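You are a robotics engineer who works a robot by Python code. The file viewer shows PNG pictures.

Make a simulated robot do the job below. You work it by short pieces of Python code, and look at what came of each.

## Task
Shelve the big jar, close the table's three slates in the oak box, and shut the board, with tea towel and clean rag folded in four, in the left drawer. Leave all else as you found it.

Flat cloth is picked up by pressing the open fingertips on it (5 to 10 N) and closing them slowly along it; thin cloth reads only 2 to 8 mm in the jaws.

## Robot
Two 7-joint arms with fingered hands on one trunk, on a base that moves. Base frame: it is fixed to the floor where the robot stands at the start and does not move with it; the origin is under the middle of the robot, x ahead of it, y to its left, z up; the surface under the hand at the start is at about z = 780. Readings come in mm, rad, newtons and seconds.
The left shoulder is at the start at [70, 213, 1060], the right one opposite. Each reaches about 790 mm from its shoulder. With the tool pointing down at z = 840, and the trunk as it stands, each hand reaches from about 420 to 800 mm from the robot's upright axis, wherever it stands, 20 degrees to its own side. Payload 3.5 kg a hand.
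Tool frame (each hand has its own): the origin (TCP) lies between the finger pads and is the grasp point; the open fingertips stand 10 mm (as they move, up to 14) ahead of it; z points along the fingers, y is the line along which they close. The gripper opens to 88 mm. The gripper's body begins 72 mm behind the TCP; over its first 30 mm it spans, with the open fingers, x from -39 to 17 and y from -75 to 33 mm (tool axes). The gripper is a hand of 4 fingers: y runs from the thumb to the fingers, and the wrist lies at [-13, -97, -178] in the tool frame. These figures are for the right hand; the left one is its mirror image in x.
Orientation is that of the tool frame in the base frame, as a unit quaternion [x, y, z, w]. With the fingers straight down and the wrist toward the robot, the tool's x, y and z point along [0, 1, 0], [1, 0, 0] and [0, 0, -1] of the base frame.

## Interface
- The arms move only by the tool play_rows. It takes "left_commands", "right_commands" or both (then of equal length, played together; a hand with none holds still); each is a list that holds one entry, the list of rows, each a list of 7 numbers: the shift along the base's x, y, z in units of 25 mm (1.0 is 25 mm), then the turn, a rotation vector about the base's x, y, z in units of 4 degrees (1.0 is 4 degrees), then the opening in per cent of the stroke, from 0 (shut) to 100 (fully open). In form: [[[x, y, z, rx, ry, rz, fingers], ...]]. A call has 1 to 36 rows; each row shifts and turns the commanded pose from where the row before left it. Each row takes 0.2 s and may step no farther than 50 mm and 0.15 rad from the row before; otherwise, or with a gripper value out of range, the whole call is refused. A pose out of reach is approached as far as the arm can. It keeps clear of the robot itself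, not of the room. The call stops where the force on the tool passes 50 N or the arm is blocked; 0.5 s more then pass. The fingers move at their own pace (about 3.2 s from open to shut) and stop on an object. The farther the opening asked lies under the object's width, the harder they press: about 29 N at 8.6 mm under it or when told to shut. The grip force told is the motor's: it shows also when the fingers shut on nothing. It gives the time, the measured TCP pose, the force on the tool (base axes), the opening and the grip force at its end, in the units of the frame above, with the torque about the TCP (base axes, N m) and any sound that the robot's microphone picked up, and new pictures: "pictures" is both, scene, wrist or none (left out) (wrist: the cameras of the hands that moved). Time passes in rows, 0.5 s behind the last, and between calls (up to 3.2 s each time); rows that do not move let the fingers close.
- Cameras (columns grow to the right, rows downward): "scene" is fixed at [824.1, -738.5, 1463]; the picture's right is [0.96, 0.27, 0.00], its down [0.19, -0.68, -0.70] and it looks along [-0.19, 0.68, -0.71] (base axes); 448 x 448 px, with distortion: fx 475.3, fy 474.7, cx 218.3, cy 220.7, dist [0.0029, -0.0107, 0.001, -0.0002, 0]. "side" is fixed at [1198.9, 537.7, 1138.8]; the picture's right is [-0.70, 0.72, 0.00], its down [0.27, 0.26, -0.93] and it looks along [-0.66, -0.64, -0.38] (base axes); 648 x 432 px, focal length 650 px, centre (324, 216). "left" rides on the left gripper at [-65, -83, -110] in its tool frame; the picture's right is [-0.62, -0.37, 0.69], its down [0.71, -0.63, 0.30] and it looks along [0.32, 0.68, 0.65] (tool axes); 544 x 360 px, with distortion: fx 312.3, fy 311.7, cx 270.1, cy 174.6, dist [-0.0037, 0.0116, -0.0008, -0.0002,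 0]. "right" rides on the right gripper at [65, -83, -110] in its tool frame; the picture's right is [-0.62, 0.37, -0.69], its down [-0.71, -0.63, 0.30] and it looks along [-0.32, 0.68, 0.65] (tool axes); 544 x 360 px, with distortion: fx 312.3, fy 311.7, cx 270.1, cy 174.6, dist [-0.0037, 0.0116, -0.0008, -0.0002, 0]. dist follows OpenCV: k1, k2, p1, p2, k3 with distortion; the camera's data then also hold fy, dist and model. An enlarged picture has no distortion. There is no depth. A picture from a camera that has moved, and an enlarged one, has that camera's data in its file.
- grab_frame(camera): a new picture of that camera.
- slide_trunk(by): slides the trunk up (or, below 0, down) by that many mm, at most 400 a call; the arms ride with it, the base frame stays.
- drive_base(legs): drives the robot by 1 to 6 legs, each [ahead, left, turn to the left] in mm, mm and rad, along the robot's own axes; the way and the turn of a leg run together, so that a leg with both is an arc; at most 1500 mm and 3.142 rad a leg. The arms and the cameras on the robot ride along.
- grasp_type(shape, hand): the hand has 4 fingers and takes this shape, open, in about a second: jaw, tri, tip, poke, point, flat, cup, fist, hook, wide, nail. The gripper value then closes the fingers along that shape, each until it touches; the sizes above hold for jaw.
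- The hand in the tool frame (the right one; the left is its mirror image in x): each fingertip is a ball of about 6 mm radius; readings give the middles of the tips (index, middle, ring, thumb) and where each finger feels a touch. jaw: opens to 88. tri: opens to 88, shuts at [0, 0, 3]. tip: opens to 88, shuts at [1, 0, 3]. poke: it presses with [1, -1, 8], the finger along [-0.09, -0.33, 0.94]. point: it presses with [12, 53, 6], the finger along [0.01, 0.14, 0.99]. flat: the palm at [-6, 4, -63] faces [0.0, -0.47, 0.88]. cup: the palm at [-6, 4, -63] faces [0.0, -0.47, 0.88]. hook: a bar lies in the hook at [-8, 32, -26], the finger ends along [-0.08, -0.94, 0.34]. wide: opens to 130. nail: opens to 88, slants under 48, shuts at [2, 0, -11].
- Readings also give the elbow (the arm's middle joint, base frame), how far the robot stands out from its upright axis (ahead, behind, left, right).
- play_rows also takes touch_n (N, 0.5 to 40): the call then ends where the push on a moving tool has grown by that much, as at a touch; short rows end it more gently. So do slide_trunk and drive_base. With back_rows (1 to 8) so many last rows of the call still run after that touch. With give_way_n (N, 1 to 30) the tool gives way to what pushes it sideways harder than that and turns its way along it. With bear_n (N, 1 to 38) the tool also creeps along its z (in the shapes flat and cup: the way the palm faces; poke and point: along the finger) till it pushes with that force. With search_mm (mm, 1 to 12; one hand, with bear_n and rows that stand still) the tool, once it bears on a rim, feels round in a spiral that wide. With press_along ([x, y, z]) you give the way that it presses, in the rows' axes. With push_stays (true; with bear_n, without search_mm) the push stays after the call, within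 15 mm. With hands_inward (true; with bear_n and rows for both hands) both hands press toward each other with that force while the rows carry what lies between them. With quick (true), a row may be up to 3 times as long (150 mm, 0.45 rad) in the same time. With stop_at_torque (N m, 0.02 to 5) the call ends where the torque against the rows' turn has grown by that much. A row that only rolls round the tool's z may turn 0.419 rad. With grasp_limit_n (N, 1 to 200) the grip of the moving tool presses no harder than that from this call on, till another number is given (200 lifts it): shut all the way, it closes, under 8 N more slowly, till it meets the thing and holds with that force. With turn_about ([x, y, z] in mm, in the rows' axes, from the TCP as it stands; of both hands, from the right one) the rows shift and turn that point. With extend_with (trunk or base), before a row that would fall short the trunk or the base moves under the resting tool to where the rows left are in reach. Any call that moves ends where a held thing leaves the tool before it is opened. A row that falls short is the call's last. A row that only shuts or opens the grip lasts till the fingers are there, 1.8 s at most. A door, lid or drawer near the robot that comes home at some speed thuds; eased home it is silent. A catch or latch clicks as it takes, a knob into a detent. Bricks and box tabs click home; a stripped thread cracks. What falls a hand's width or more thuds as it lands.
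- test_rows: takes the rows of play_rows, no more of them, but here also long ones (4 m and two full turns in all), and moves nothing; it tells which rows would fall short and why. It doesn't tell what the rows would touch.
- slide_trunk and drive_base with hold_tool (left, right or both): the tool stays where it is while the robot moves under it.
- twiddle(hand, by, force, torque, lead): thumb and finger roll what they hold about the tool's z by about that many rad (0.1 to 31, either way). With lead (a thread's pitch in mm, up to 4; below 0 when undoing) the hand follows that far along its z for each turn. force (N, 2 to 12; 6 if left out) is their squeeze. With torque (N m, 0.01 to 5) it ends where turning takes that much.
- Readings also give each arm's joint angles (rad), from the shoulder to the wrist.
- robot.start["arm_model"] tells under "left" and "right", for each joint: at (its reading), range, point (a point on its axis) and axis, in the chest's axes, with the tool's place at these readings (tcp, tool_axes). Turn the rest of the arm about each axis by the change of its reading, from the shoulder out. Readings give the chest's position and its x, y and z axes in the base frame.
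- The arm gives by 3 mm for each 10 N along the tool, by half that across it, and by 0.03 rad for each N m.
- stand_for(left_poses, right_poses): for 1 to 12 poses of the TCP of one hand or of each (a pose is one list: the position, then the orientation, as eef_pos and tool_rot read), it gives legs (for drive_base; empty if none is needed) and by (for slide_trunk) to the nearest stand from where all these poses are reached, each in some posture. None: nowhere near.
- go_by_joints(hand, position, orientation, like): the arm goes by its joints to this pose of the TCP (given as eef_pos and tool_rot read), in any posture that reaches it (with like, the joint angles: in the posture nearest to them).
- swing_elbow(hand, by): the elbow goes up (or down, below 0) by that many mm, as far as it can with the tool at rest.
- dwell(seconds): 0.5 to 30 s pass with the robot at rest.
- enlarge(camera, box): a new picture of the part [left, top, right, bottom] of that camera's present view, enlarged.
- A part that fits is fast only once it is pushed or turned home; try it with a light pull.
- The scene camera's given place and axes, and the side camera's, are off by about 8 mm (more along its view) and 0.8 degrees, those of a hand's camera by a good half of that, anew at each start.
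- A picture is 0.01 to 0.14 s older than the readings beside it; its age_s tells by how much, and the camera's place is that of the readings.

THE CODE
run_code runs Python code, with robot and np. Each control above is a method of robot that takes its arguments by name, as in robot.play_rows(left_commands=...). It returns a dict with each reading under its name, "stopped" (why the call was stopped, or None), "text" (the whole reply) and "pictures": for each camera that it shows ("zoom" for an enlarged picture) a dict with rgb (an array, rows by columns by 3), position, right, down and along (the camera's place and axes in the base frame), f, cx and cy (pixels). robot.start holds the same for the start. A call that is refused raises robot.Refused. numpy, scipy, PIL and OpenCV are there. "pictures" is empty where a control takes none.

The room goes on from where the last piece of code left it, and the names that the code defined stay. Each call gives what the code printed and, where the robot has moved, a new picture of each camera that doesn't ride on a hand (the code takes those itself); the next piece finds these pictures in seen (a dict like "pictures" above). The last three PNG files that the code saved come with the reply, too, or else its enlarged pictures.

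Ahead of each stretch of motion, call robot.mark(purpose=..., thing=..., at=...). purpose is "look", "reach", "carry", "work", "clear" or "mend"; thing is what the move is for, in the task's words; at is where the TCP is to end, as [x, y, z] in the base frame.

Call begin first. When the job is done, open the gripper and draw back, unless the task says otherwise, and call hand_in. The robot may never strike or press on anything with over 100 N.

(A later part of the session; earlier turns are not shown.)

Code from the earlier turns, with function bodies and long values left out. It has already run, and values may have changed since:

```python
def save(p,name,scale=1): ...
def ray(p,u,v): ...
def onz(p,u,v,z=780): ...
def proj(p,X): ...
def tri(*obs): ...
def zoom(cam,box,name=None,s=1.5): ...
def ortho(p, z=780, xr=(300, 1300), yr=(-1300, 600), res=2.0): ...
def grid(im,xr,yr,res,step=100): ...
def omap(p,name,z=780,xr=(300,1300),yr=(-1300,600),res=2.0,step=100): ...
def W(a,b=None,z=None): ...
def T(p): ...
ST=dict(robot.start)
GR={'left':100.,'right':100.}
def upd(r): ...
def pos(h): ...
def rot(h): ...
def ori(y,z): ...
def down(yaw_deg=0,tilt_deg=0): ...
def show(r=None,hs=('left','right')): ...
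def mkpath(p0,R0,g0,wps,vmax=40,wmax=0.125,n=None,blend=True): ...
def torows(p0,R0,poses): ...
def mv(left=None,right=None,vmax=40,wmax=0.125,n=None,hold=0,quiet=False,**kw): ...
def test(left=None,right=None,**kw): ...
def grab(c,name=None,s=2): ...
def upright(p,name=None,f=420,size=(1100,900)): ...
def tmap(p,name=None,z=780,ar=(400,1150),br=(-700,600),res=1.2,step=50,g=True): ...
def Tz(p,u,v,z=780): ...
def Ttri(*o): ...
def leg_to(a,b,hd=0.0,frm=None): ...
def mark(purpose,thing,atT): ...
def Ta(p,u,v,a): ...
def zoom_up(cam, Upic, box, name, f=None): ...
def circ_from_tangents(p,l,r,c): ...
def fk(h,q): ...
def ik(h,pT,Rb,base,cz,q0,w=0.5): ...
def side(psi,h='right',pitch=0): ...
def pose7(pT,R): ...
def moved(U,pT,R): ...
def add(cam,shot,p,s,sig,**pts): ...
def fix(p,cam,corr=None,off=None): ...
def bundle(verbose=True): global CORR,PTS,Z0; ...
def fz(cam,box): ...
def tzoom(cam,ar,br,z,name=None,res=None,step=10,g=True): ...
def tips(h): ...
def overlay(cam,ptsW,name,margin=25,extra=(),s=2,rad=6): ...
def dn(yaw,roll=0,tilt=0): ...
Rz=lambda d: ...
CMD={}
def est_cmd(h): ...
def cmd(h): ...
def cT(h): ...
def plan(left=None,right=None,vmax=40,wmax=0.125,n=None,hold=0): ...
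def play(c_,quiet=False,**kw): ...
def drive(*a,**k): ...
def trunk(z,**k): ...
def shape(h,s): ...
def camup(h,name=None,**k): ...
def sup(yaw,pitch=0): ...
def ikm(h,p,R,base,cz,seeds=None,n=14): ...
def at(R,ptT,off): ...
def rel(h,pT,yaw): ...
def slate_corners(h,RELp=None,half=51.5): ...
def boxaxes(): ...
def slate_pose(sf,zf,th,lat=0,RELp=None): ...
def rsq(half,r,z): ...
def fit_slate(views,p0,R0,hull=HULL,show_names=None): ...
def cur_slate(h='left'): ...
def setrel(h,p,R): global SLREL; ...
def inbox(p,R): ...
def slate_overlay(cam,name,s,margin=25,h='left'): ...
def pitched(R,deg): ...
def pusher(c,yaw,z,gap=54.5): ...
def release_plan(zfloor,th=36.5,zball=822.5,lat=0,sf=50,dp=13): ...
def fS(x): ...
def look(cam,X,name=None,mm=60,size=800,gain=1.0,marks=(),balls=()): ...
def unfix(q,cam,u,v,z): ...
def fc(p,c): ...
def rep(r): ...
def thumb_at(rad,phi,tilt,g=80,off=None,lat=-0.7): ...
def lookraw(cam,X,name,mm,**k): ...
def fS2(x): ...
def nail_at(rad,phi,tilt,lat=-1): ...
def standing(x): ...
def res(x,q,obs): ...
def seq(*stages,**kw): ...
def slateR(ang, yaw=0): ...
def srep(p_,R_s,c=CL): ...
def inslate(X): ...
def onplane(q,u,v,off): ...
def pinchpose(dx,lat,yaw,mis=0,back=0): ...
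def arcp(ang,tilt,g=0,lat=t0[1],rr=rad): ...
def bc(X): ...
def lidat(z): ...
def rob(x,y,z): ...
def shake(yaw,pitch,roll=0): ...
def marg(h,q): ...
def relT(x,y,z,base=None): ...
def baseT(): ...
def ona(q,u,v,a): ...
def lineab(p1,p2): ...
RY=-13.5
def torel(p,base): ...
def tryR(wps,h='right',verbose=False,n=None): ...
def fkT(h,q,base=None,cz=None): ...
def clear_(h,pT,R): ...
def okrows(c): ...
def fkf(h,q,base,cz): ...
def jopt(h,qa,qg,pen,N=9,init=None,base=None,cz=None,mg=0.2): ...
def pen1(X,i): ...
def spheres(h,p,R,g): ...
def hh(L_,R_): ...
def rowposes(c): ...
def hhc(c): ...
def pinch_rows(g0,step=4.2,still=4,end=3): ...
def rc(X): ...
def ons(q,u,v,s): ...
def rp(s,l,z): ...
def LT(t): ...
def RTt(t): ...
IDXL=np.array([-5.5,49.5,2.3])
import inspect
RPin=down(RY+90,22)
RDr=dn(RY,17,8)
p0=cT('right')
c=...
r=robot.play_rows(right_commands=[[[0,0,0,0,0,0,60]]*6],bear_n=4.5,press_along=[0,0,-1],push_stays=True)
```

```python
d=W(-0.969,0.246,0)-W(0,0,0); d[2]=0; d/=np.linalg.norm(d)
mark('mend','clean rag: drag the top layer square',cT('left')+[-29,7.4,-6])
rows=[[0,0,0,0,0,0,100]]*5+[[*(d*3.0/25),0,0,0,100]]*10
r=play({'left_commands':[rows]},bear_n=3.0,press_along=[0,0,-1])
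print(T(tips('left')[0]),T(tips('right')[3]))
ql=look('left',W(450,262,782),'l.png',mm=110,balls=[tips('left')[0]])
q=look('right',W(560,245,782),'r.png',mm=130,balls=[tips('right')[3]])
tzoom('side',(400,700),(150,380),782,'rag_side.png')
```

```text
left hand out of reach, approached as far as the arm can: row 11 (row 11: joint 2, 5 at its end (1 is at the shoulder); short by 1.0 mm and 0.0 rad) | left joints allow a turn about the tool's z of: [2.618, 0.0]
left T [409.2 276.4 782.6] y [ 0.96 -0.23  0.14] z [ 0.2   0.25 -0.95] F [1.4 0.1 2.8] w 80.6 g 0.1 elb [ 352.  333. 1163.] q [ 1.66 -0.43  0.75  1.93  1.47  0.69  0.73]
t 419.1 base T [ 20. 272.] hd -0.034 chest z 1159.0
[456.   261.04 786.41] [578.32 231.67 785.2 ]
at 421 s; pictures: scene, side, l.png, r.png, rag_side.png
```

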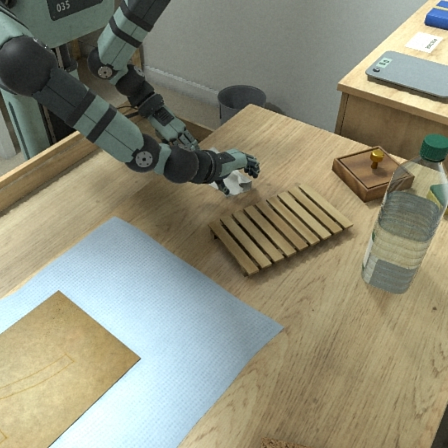

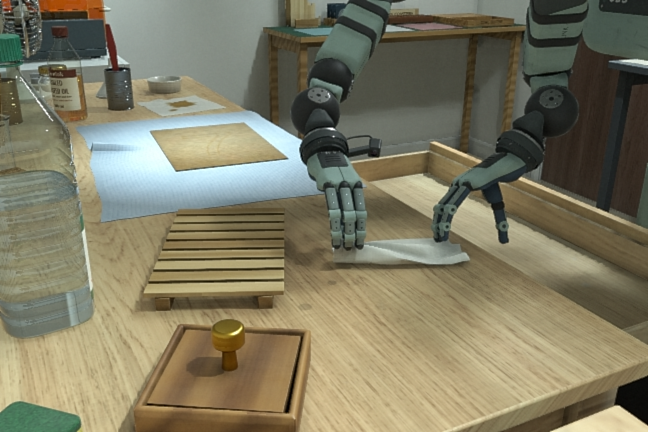

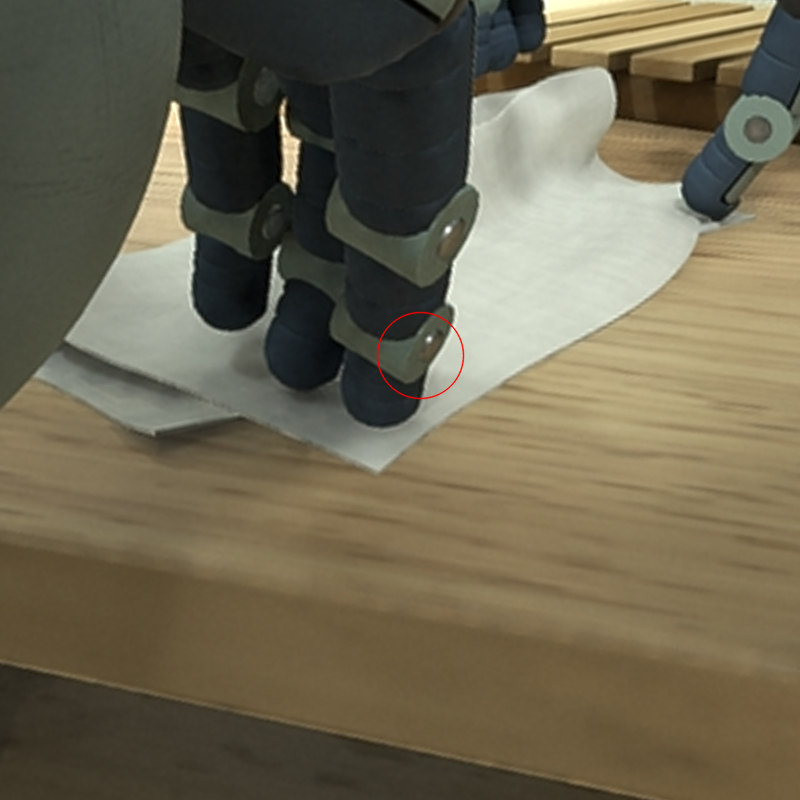

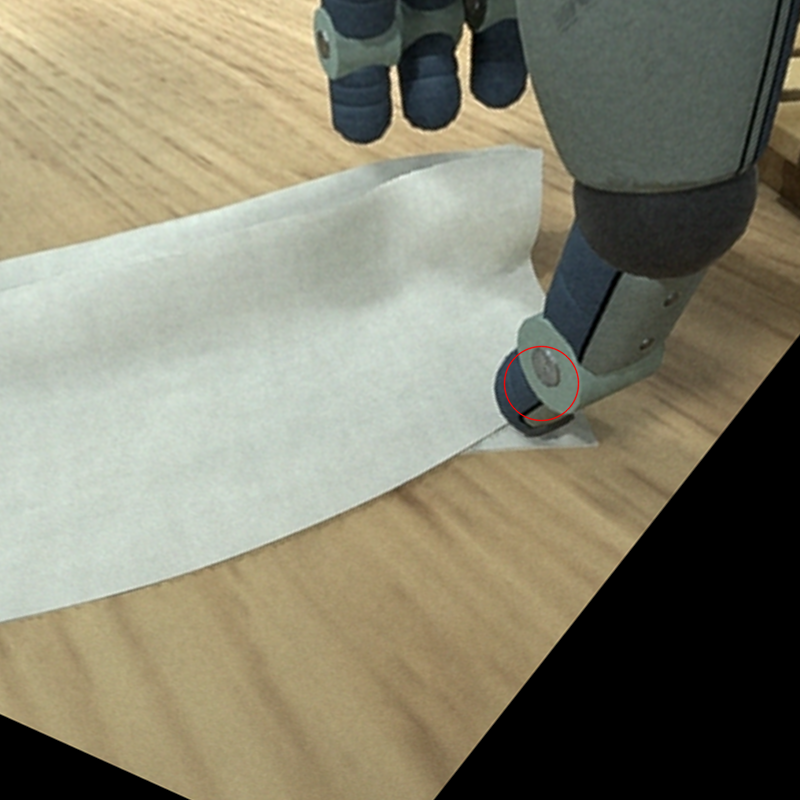

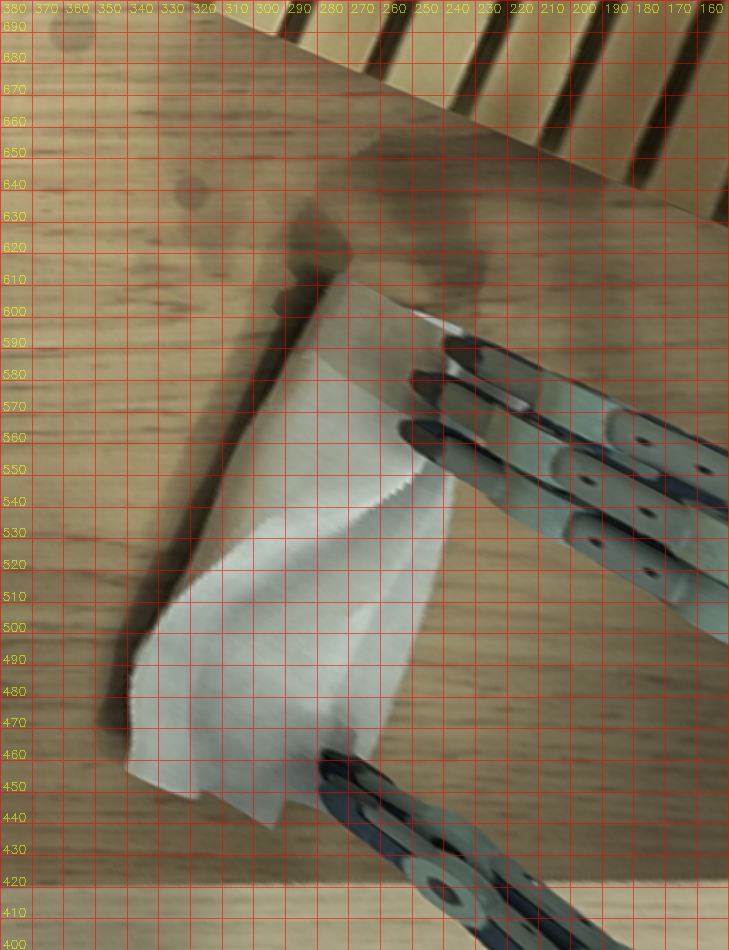

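```python
print('top-near',Tz(ql,380,470,779).round(1),'bot-near',Tz(ql,157,432,781).round(1),Tz(ql,157,432,784).round(1),'cross',Tz(ql,240,417,780).round(1),'pin corner',Tz(ql,753,216,780).round(1))
print('ball',Tz(ql,383,385,786).round(1))
print('R',Tz(q,598,445,779.5).round(1),Tz(q,465,453,780).round(1),Tz(q,0,622,780).round(1))
I0=T(tips('left')[0]); print(I0, cT('left'))
for dy in (-8,-14):
    R2=dn(RY+dy,17,8)
    c=plan(left=[(at(R2,I0+[-11,9,-1],IDXL),R2,100)],n=6)
    print(dy,okrows(c))
```

```text
top-near [434.6 259.6 779. ] bot-near [432.  289.7 781. ] [426.4 286.4 784. ] cross [441.8 282.4 780. ] pin corner [570.4 222.7 780. ]
ball [445.2 262.8 786. ]
R [579.9 219.7 779.5] [561.7 230.5 780. ] [494.5 242.  780. ]
[456.   261.04 786.41] [409.1  276.44 781.84]
-8 (True, 'every row is in reach')
-14 (True, 'every row is in reach')
at 424 s; pictures: scene, side
```

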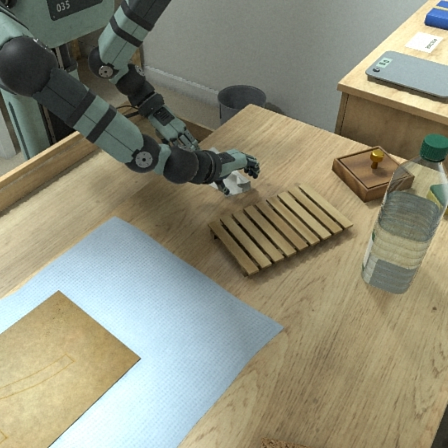

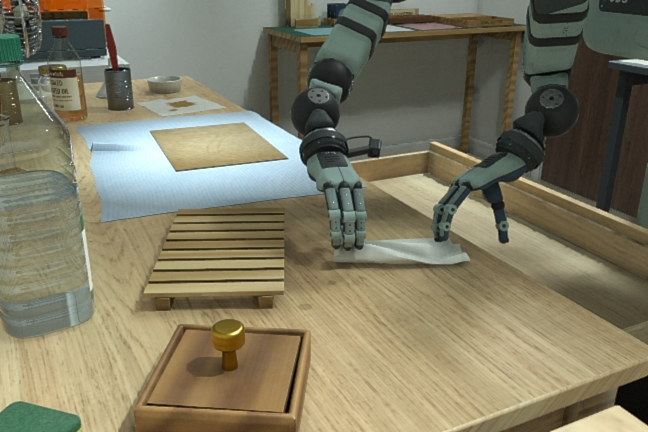

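```python
R2=dn(RY-10,19,8)
pc,Rc=cmd('left'); I0c=T(pc+Rc.apply(IDXL))
c=plan(left=[(at(R2,I0c+[-13,11,0],IDXL),R2,100)],n=7)
print(okrows(c))
mark('mend','clean rag: drag the top layer square',T(at(R2,I0c+[-13,11,0],IDXL)))
r=play(c,bear_n=3.0,press_along=[0,0,-1])
print(T(tips('left')[0]),T(tips('right')[3]))
ql=look('left',W(450,272,782),'l.png',mm=110,balls=[tips('left')[0]])
q=look('right',W(560,245,782),'r.png',mm=130,balls=[tips('right')[3]])
tzoom('side',(400,700),(150,380),782,'rag_side.png')
```

```text
(True, 'every row is in reach')
left joints allow a turn about the tool's z of: [0.175, 0.0]
left T [399.9 294.6 785.4] y [ 0.91 -0.4   0.14] z [ 0.25  0.24 -0.94] F [ 0.8 -0.7  3.2] w 79.0 g 0.1 elb [ 354.  336. 1167.] q [ 1.69 -0.42  0.68  2.07  1.46  0.84  0.72]
t 427.7 base T [ 20. 272.] hd -0.034 chest z 1159.0
[436.37 274.66 785.65] [577.23 231.15 785.55]
at 430 s; pictures: scene, side, l.png, r.png, rag_side.png
```

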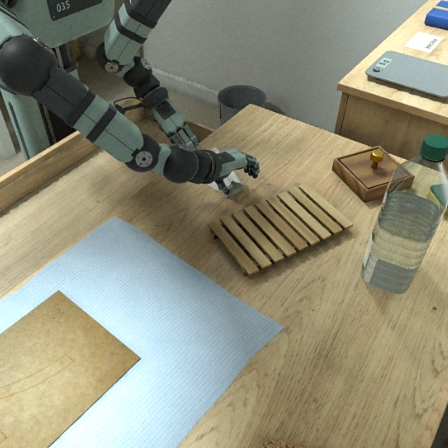

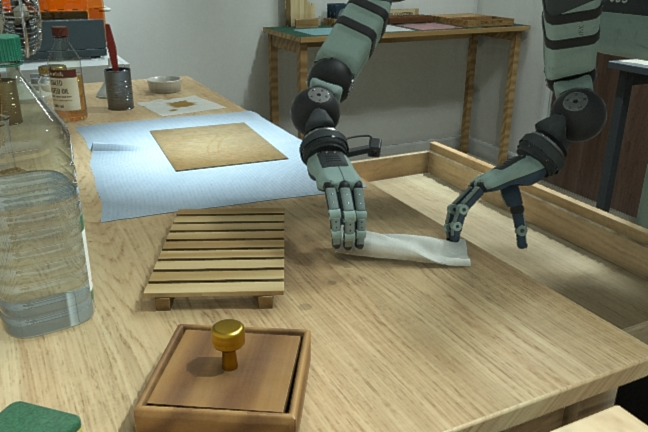

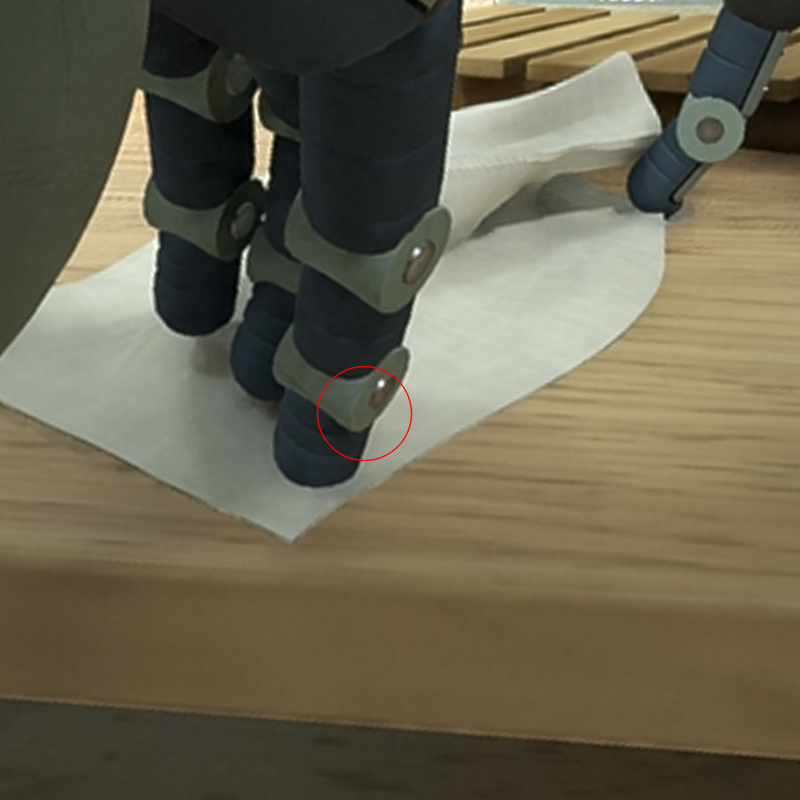

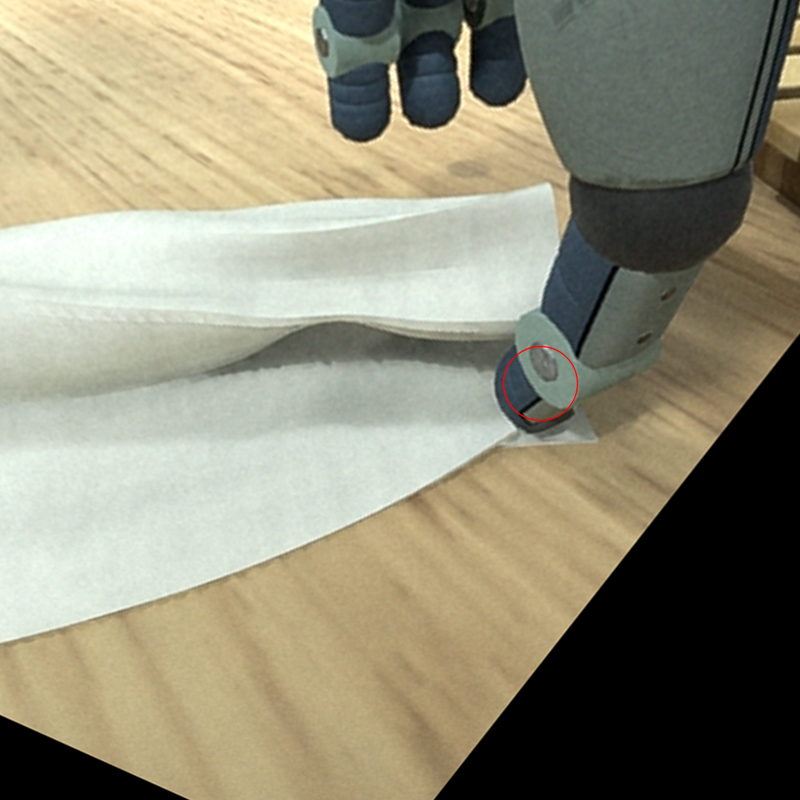

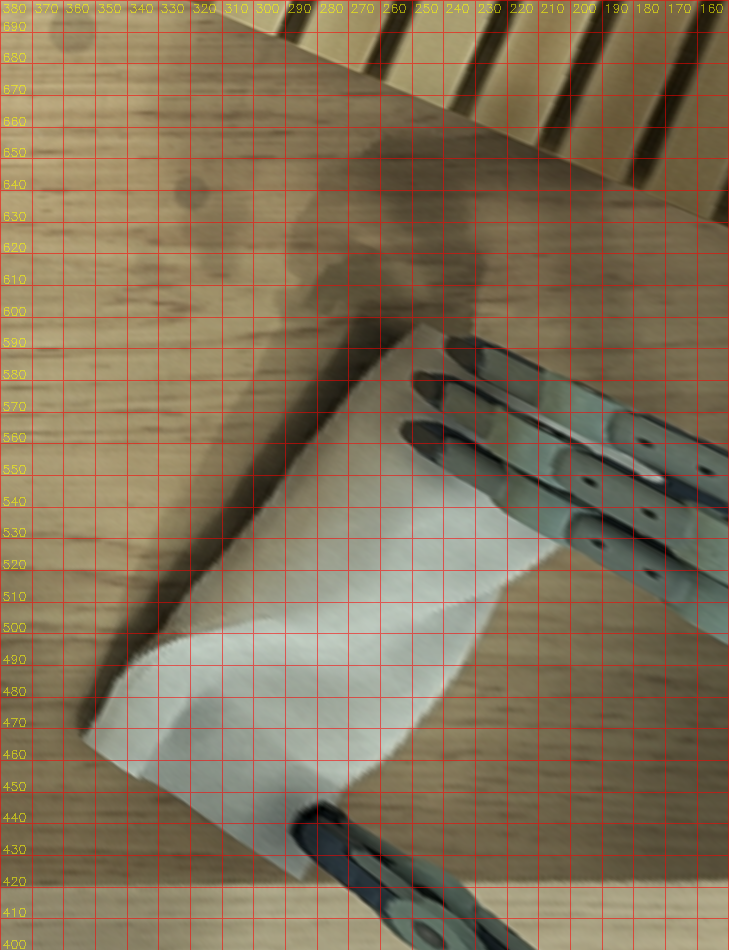

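```python
ql=look('left',W(550,245,792),'l.png',mm=90,gain=1.0)
qs=look('scene',W(560,255,790),'s.png',mm=130)
qd=look('side',W(530,270,790),'d.png',mm=220)
```

```text
at 433 s; pictures: l.png, s.png, d.png
```

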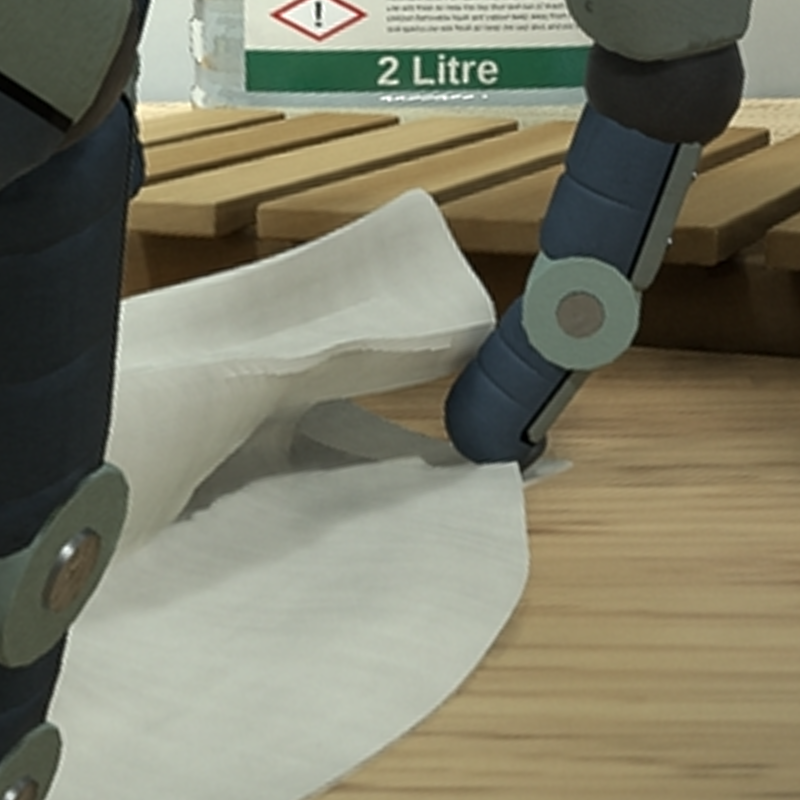

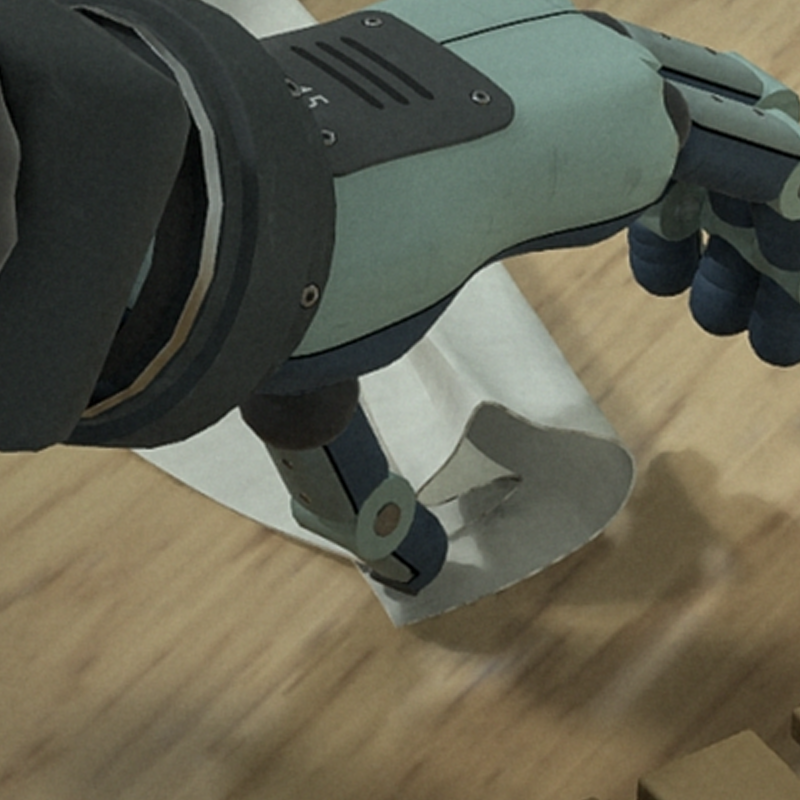

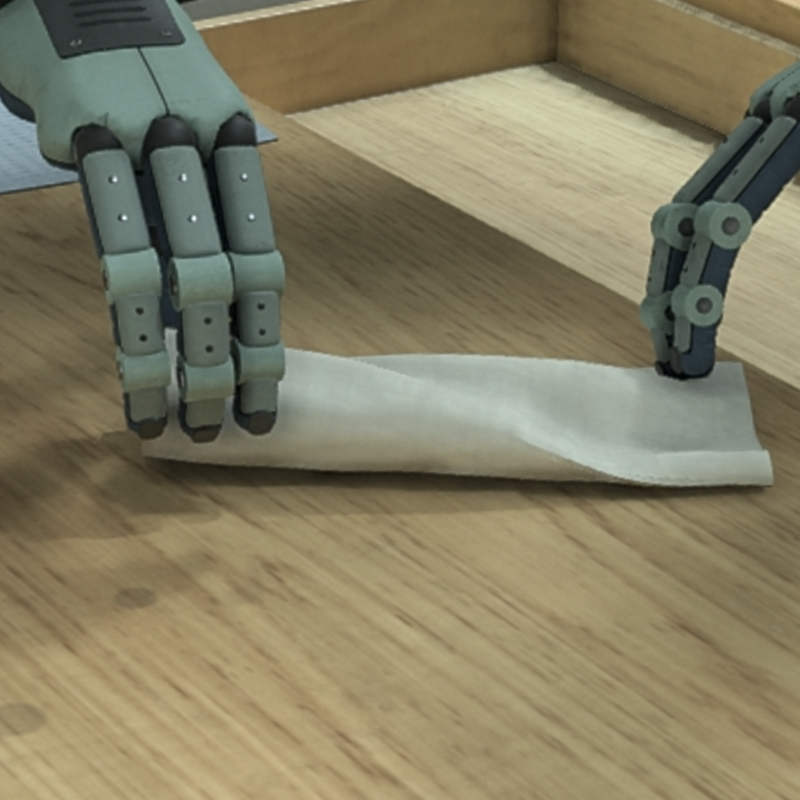

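```python
p0=T(pos('right')); Rn=down(RY+90,15)
mark('clear','clean rag: release the pin',p0+[10,-25,60])
r=mv(right=[(W(p0+[2,-3,10]),RPin,60),(W(p0+[10,-25,60]),Rn,60)],vmax=18)
qs=look('scene',W(520,265,790),'s.png',mm=260)
qd=look('side',W(520,270,790),'d.png',mm=240)
ql=look('left',W(520,255,785),'l.png',mm=140)
```

```text
right joints allow a turn about the tool's z of: [2.618, -0.873]
right T [594.6 235.8 860.5] y [0.22 0.94 0.26] z [ 0.06  0.26 -0.96] F [ 0.1 -0.7  0.9] w 53.8 g 0.0 elb [ 366.  -27. 1178.] q [ 1.72  0.32  0.67  1.23 -0.23 -0.51 -1.46]
t 435.0 base T [ 20. 272.] hd -0.034 chest z 1158.9
at 437 s; pictures: scene, side, s.png, d.png, l.png
```

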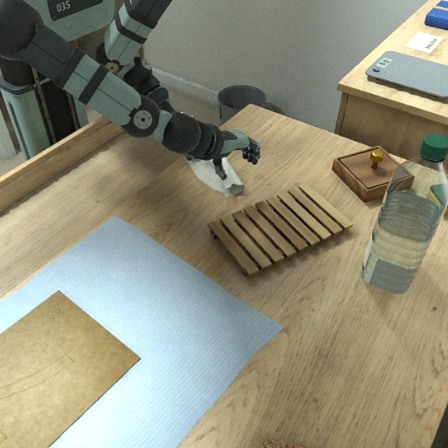

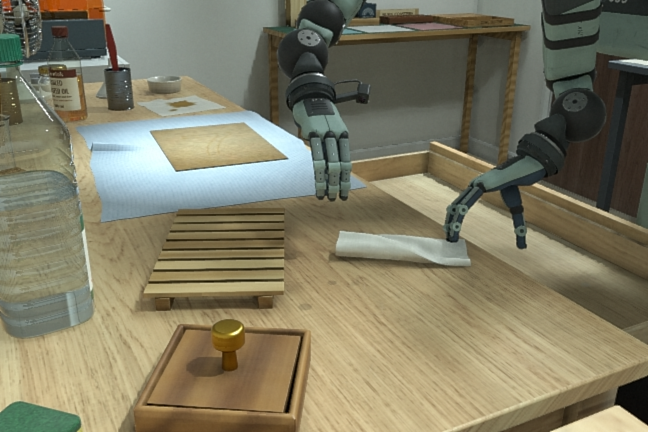

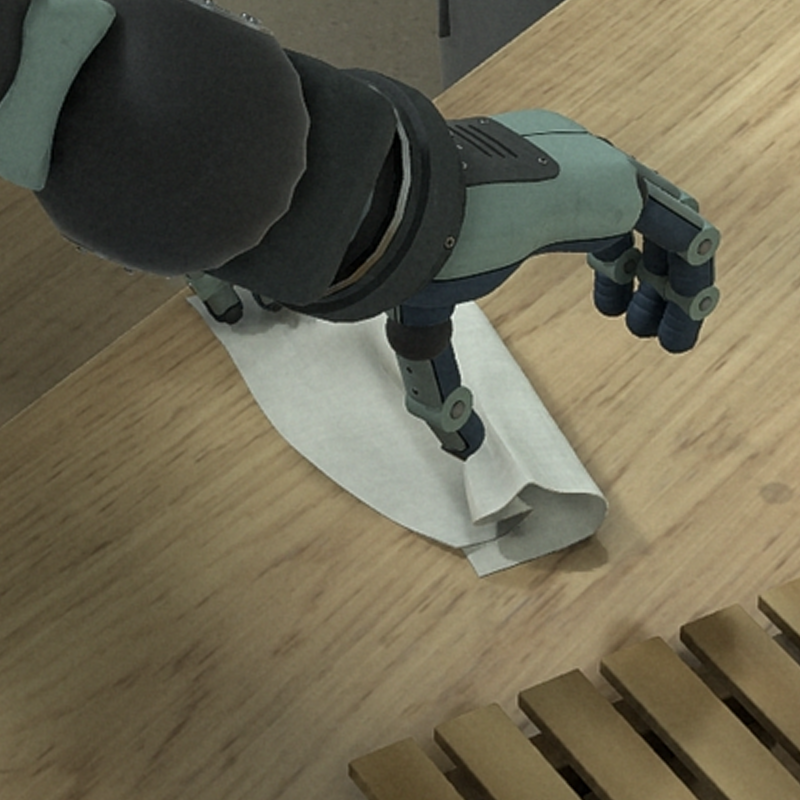

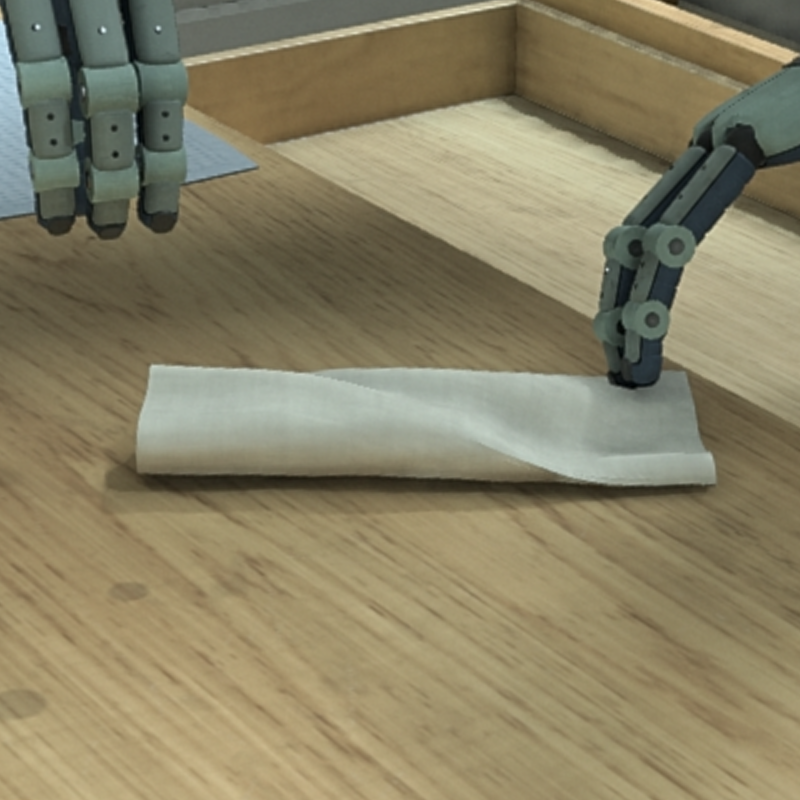

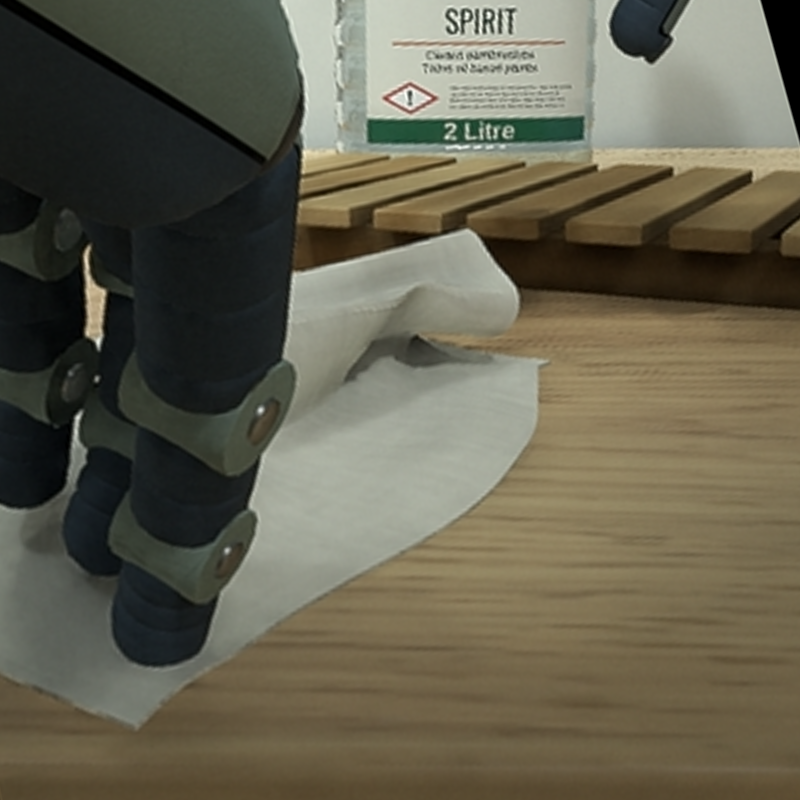

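```python
qs=look('scene',W(570,245,790),'s.png',mm=90)
qr=look('right',W(560,245,785),'r.png',mm=110)
qd=look('side',W(570,250,790),'d.png',mm=100)
```

```text
at 440 s; pictures: s.png, r.png, d.png
```

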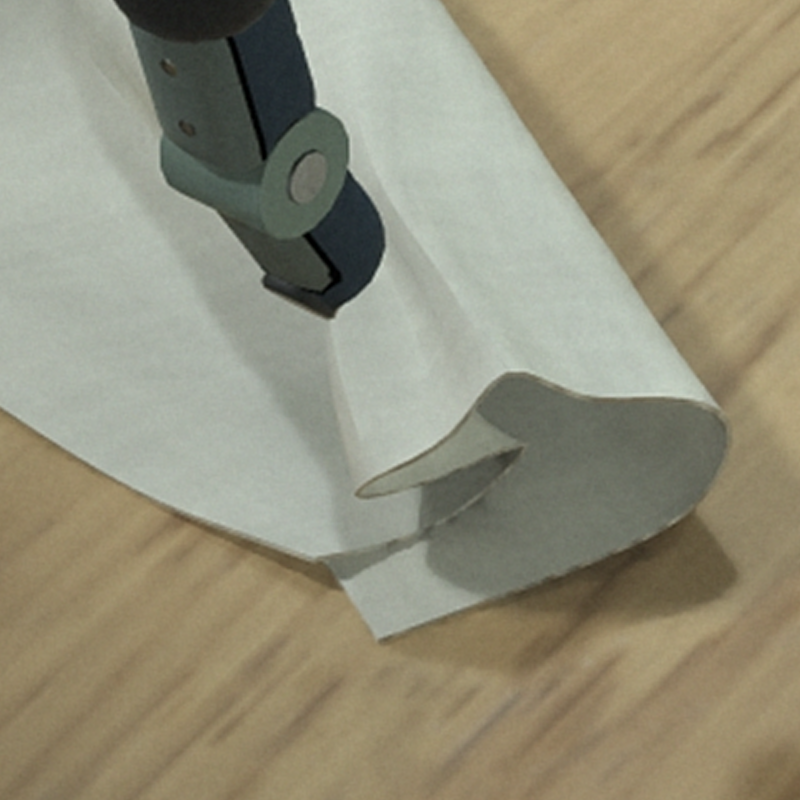

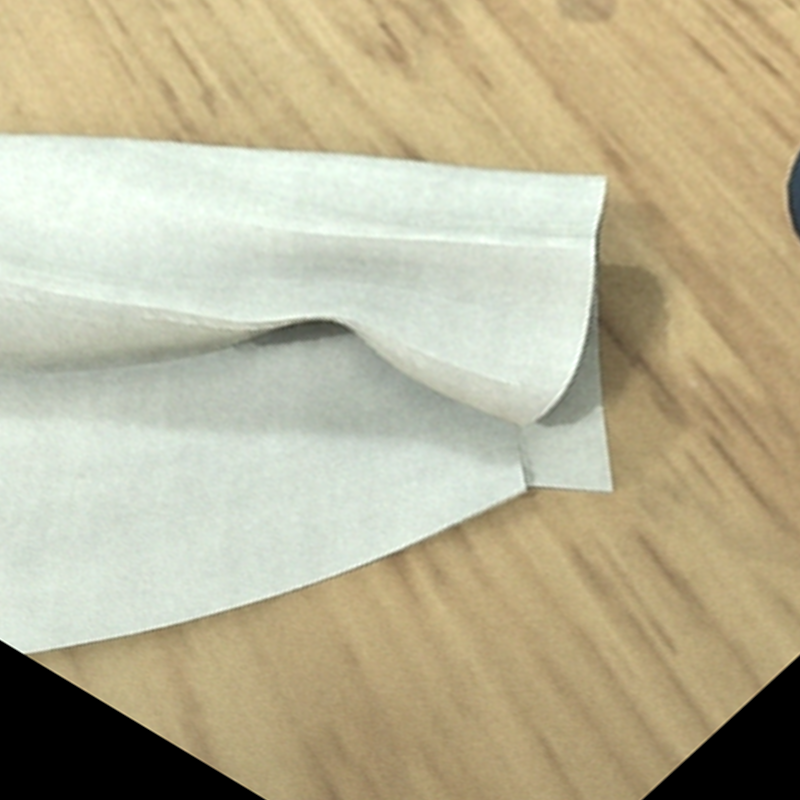

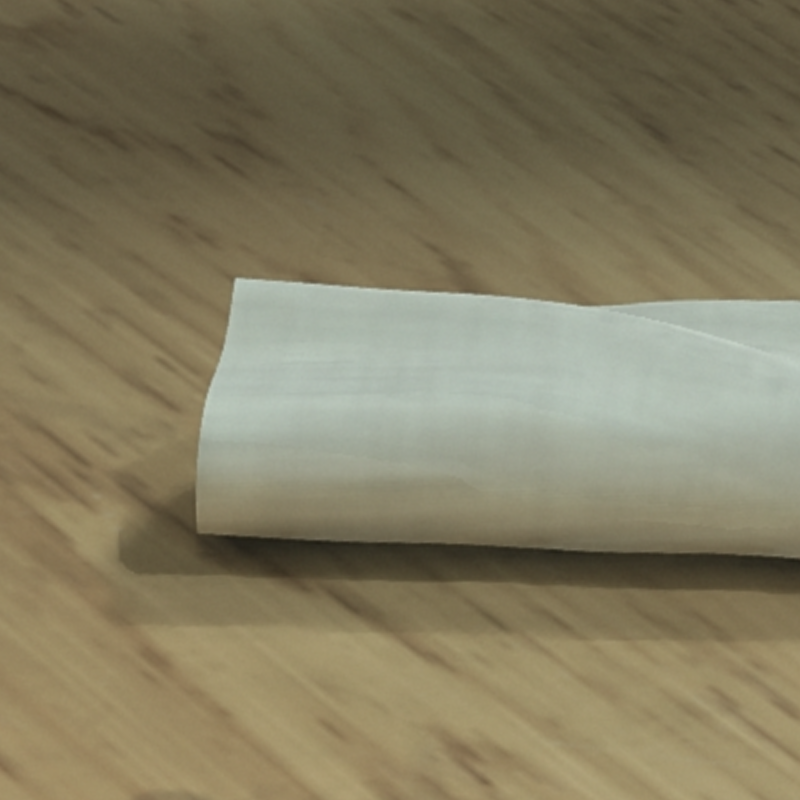

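```python
np.set_printoptions(precision=1,suppress=True)
P={'bot corner':((380,640),(612,491)),'top corner':((317,560),(526,490)),'tip':((357,496),(527,425)),'crest':((517,373),(597,240))}
for k,(a_,b_) in P.items():
    print(k,Ttri((qs,*a_),(qr,*b_)), 'scene z779',Tz(qs,*a_,779),'right z779',Tz(qr,*b_,779))
print('crest side',Ttri((qs,517,373),(qd,235,279)))
print('outer',Ttri((qs,727,430),(qd,198,470)),Ttri((qs,715,405),(qr,605,177)))
for uv in [(522,447),(420,535),(690,510),(600,555)]:
    print(uv,[Tz(qs,*uv,z) for z in (779,785,790)])
print('free edge',[Tz(qr,*uv,780) for uv in [(400,550),(200,618),(25,655)]])
print('crease',[Tz(qr,*uv,781) for uv in [(235,345),(100,366),(0,375)]])
```

```text
bot corner (array([582.1, 223.7, 775.6]), [0.0, 0.0]) scene z779 [584.3 220.5 779. ] right z779 [580.6 222.  779. ]
top corner (array([570.4, 227.8, 778.5]), [0.1, 0.1]) scene z779 [570.8 227.6 779. ] right z779 [570.2 227.5 779. ]
tip (array([572.8, 232.6, 786. ]), [0.1, 0.1]) scene z779 [568.2 239.1 779. ] right z779 [575.9 236.8 779. ]
crest (array([587.8, 242.6, 804.8]), [0.6, 0.6]) scene z779 [570.8 267.4 779. ] right z779 [603.4 262.3 779. ]
crest side (array([588.5, 240.4, 806.4]), [0.5, 0.5])
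outer (array([604. , 259.9, 791.9]), [0.3, 0.3]) (array([602. , 260.9, 794. ]), [0.3, 0.3])
(522, 447) [array([578.6, 256.9, 779. ]), array([582.6, 251. , 785. ]), array([585.9, 246.1, 790. ])]
(420, 535) [array([577.8, 237.7, 779. ]), array([581.8, 231.9, 785. ]), array([585.1, 227.2, 790. ])]
(690, 510) [array([600.4, 258.6, 779. ]), array([604.1, 252.7, 785. ]), array([607.3, 247.8, 790. ])]
(600, 555) [array([596.4, 246.4, 779. ]), array([600.1, 240.6, 785. ]), array([603.3, 235.7, 790. ])]
free edge [array([550.4, 226.5, 780. ]), array([523.1, 229.4, 780. ]), array([501.6, 234.7, 780. ])]
crease [array([544.6, 267.4, 781. ]), array([525.8, 272.8, 781. ]), array([512.6, 277.8, 781. ])]
at 440 s; pictures: none, as the robot has not moved
```

```python
def thoff(g): return np.array([0.0,-(7+43*g/100),3-2*g/100])
YU=62; PIN=np.array([566,235.5,786.]); lu=np.array([np.cos(np.radians(YU)),np.sin(np.radians(YU)),0])
RU=down(YU,27); g0=22
c=seq(dict(right=[(at(RU,PIN-6*lu+[0,0,22],thoff(g0)),RU,g0)],n=8),dict(right=[(at(RU,PIN-5*lu+[0,0,9],thoff(g0)),RU,g0)],n=2))
print(okrows(c), hhc(c))
c2=plan(right=[(at(down(YU,3),PIN,thoff(65)),down(YU,3),65)],n=10); print(okrows(c2))
```

```text
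(True, 'every row is in reach') [131, 127, 122, 112, 103, 93, 84, 80, 77, 73]
(True, 'every row is in reach')
at 443 s; pictures: scene, side
```

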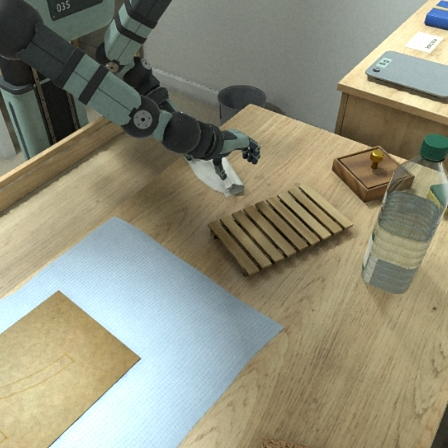

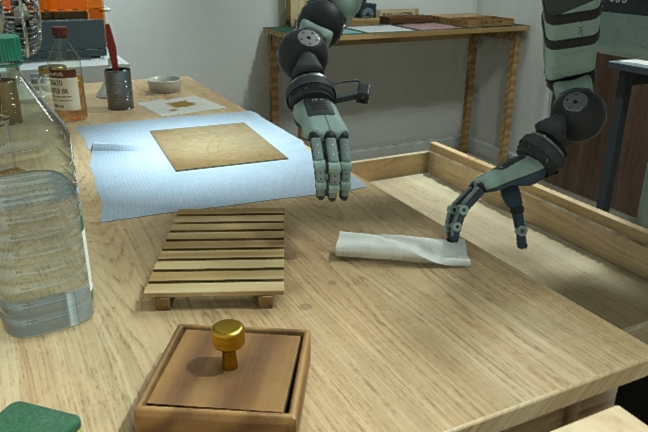

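```python
c=seq(dict(right=[(at(RU,PIN-4*lu+[0,0,26],thoff(g0)),RU,g0)],n=8),dict(right=[(at(RU,PIN-3*lu+[0,0,12],thoff(g0)),RU,g0)],n=2))
mark('mend','clean rag: smooth out the pleat',T(at(RU,PIN,thoff(g0))))
r=play(c)
print([T(t) for t in tips('right')])
qs=look('scene',W(570,245,790),'s.png',mm=110)
qr=look('right',W(565,240,785),'r.png',mm=90,balls=tips('right'))
ql=look('left',W(565,240,790),'l.png',mm=90)
```

```text
right joints allow a turn about the tool's z of: [2.967, -3.142]
right T [570.7 245.6 808.3] y [0.4 0.8 0.5] z [ 0.2  0.4 -0.9] F [ 0.3 -0.9  2. ] w 19.2 g 0.0 elb [ 353.  -57. 1123.] q [ 1.5  0.4  0.7  1.4 -0.4 -0.1 -1.5]
t 445.6 base T [ 20. 272.] hd -0.034 chest z 1159.0
[array([573.4, 261.4, 812.5]), array([586.1, 255.7, 812.3]), array([598. , 247.7, 814.8]), array([564.5, 233.9, 799.5])]
at 448 s; pictures: scene, side, s.png, r.png, l.png
```

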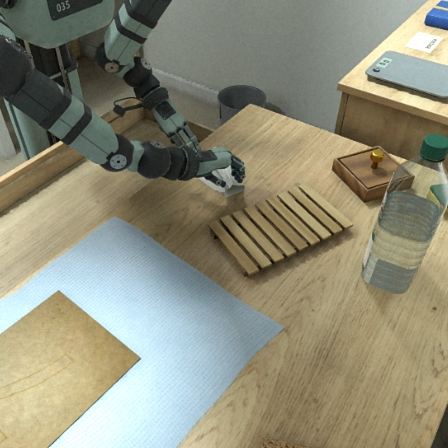

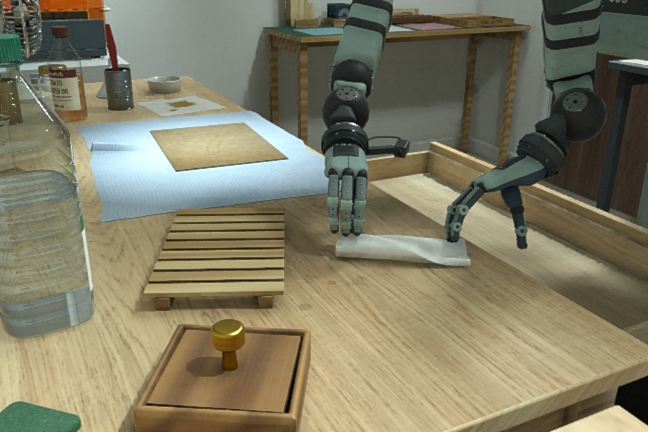

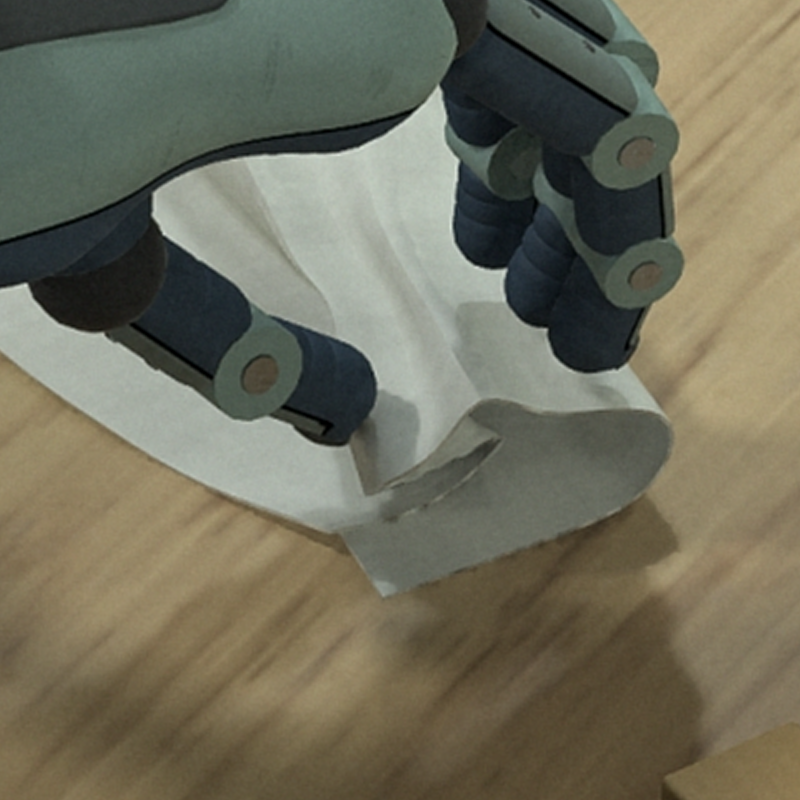

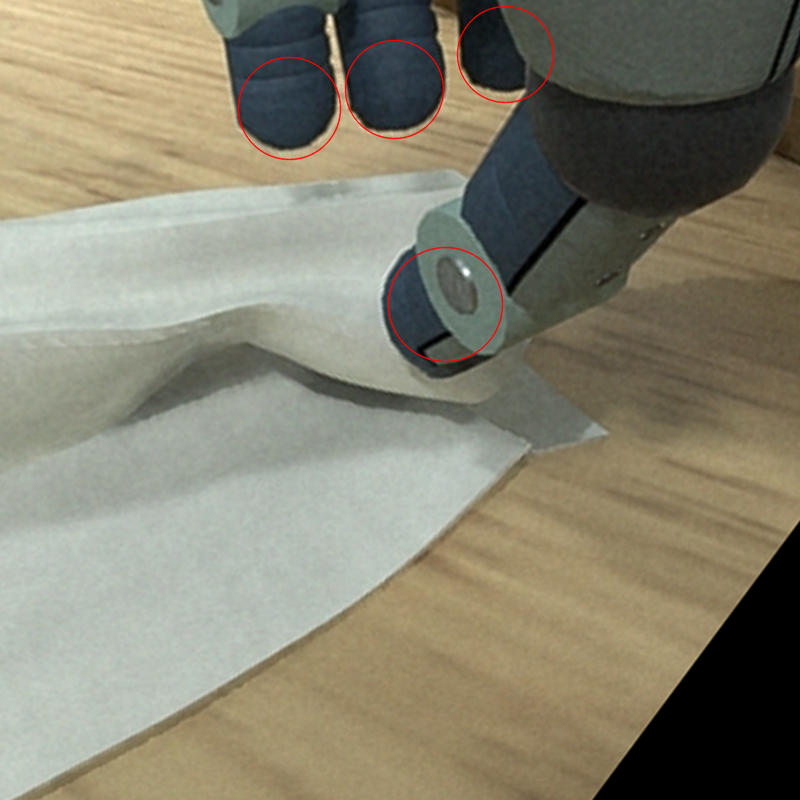

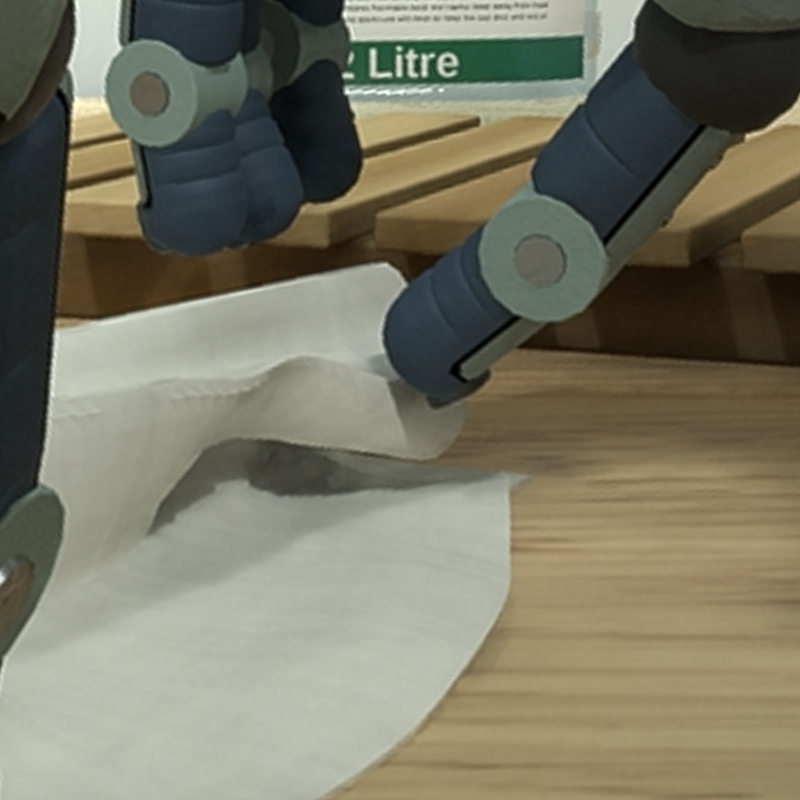

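```python
g0=34
c=seq(dict(right=[(at(RU,PIN-9*lu+[0,0,8],thoff(g0)),RU,g0)],n=2),dict(right=[(at(RU,PIN-8*lu+[0,0,1.5],thoff(g0)),RU,g0)],n=2),
      dict(right=[(at(RU,PIN-0.5*lu+[0,0,0.5],thoff(g0)),RU,g0)],n=3))
r=play(c)
print([T(t) for t in tips('right')])
qs=look('scene',W(570,245,790),'s.png',mm=110)
qr=look('right',W(565,240,785),'r.png',mm=90,balls=tips('right'))
ql=look('left',W(565,240,790),'l.png',mm=90)
```

```text
right joints allow a turn about the tool's z of: [2.793, -3.142]
right T [574.6 252.3 799.2] y [0.4 0.8 0.5] z [ 0.2  0.4 -0.9] F [ 0.3 -1.1  2.2] w 29.3 g 0.0 elb [ 355.  -49. 1114.] q [ 1.5  0.4  0.7  1.4 -0.4 -0.1 -1.5]
t 451.8 base T [ 20. 272.] hd -0.034 chest z 1159.0
[array([579.6, 272.6, 805.5]), array([591.5, 266.3, 804.6]), array([603.3, 258.3, 806.8]), array([566.9, 236.1, 787.7])]
at 454 s; pictures: scene, side, s.png, r.png, l.png
```

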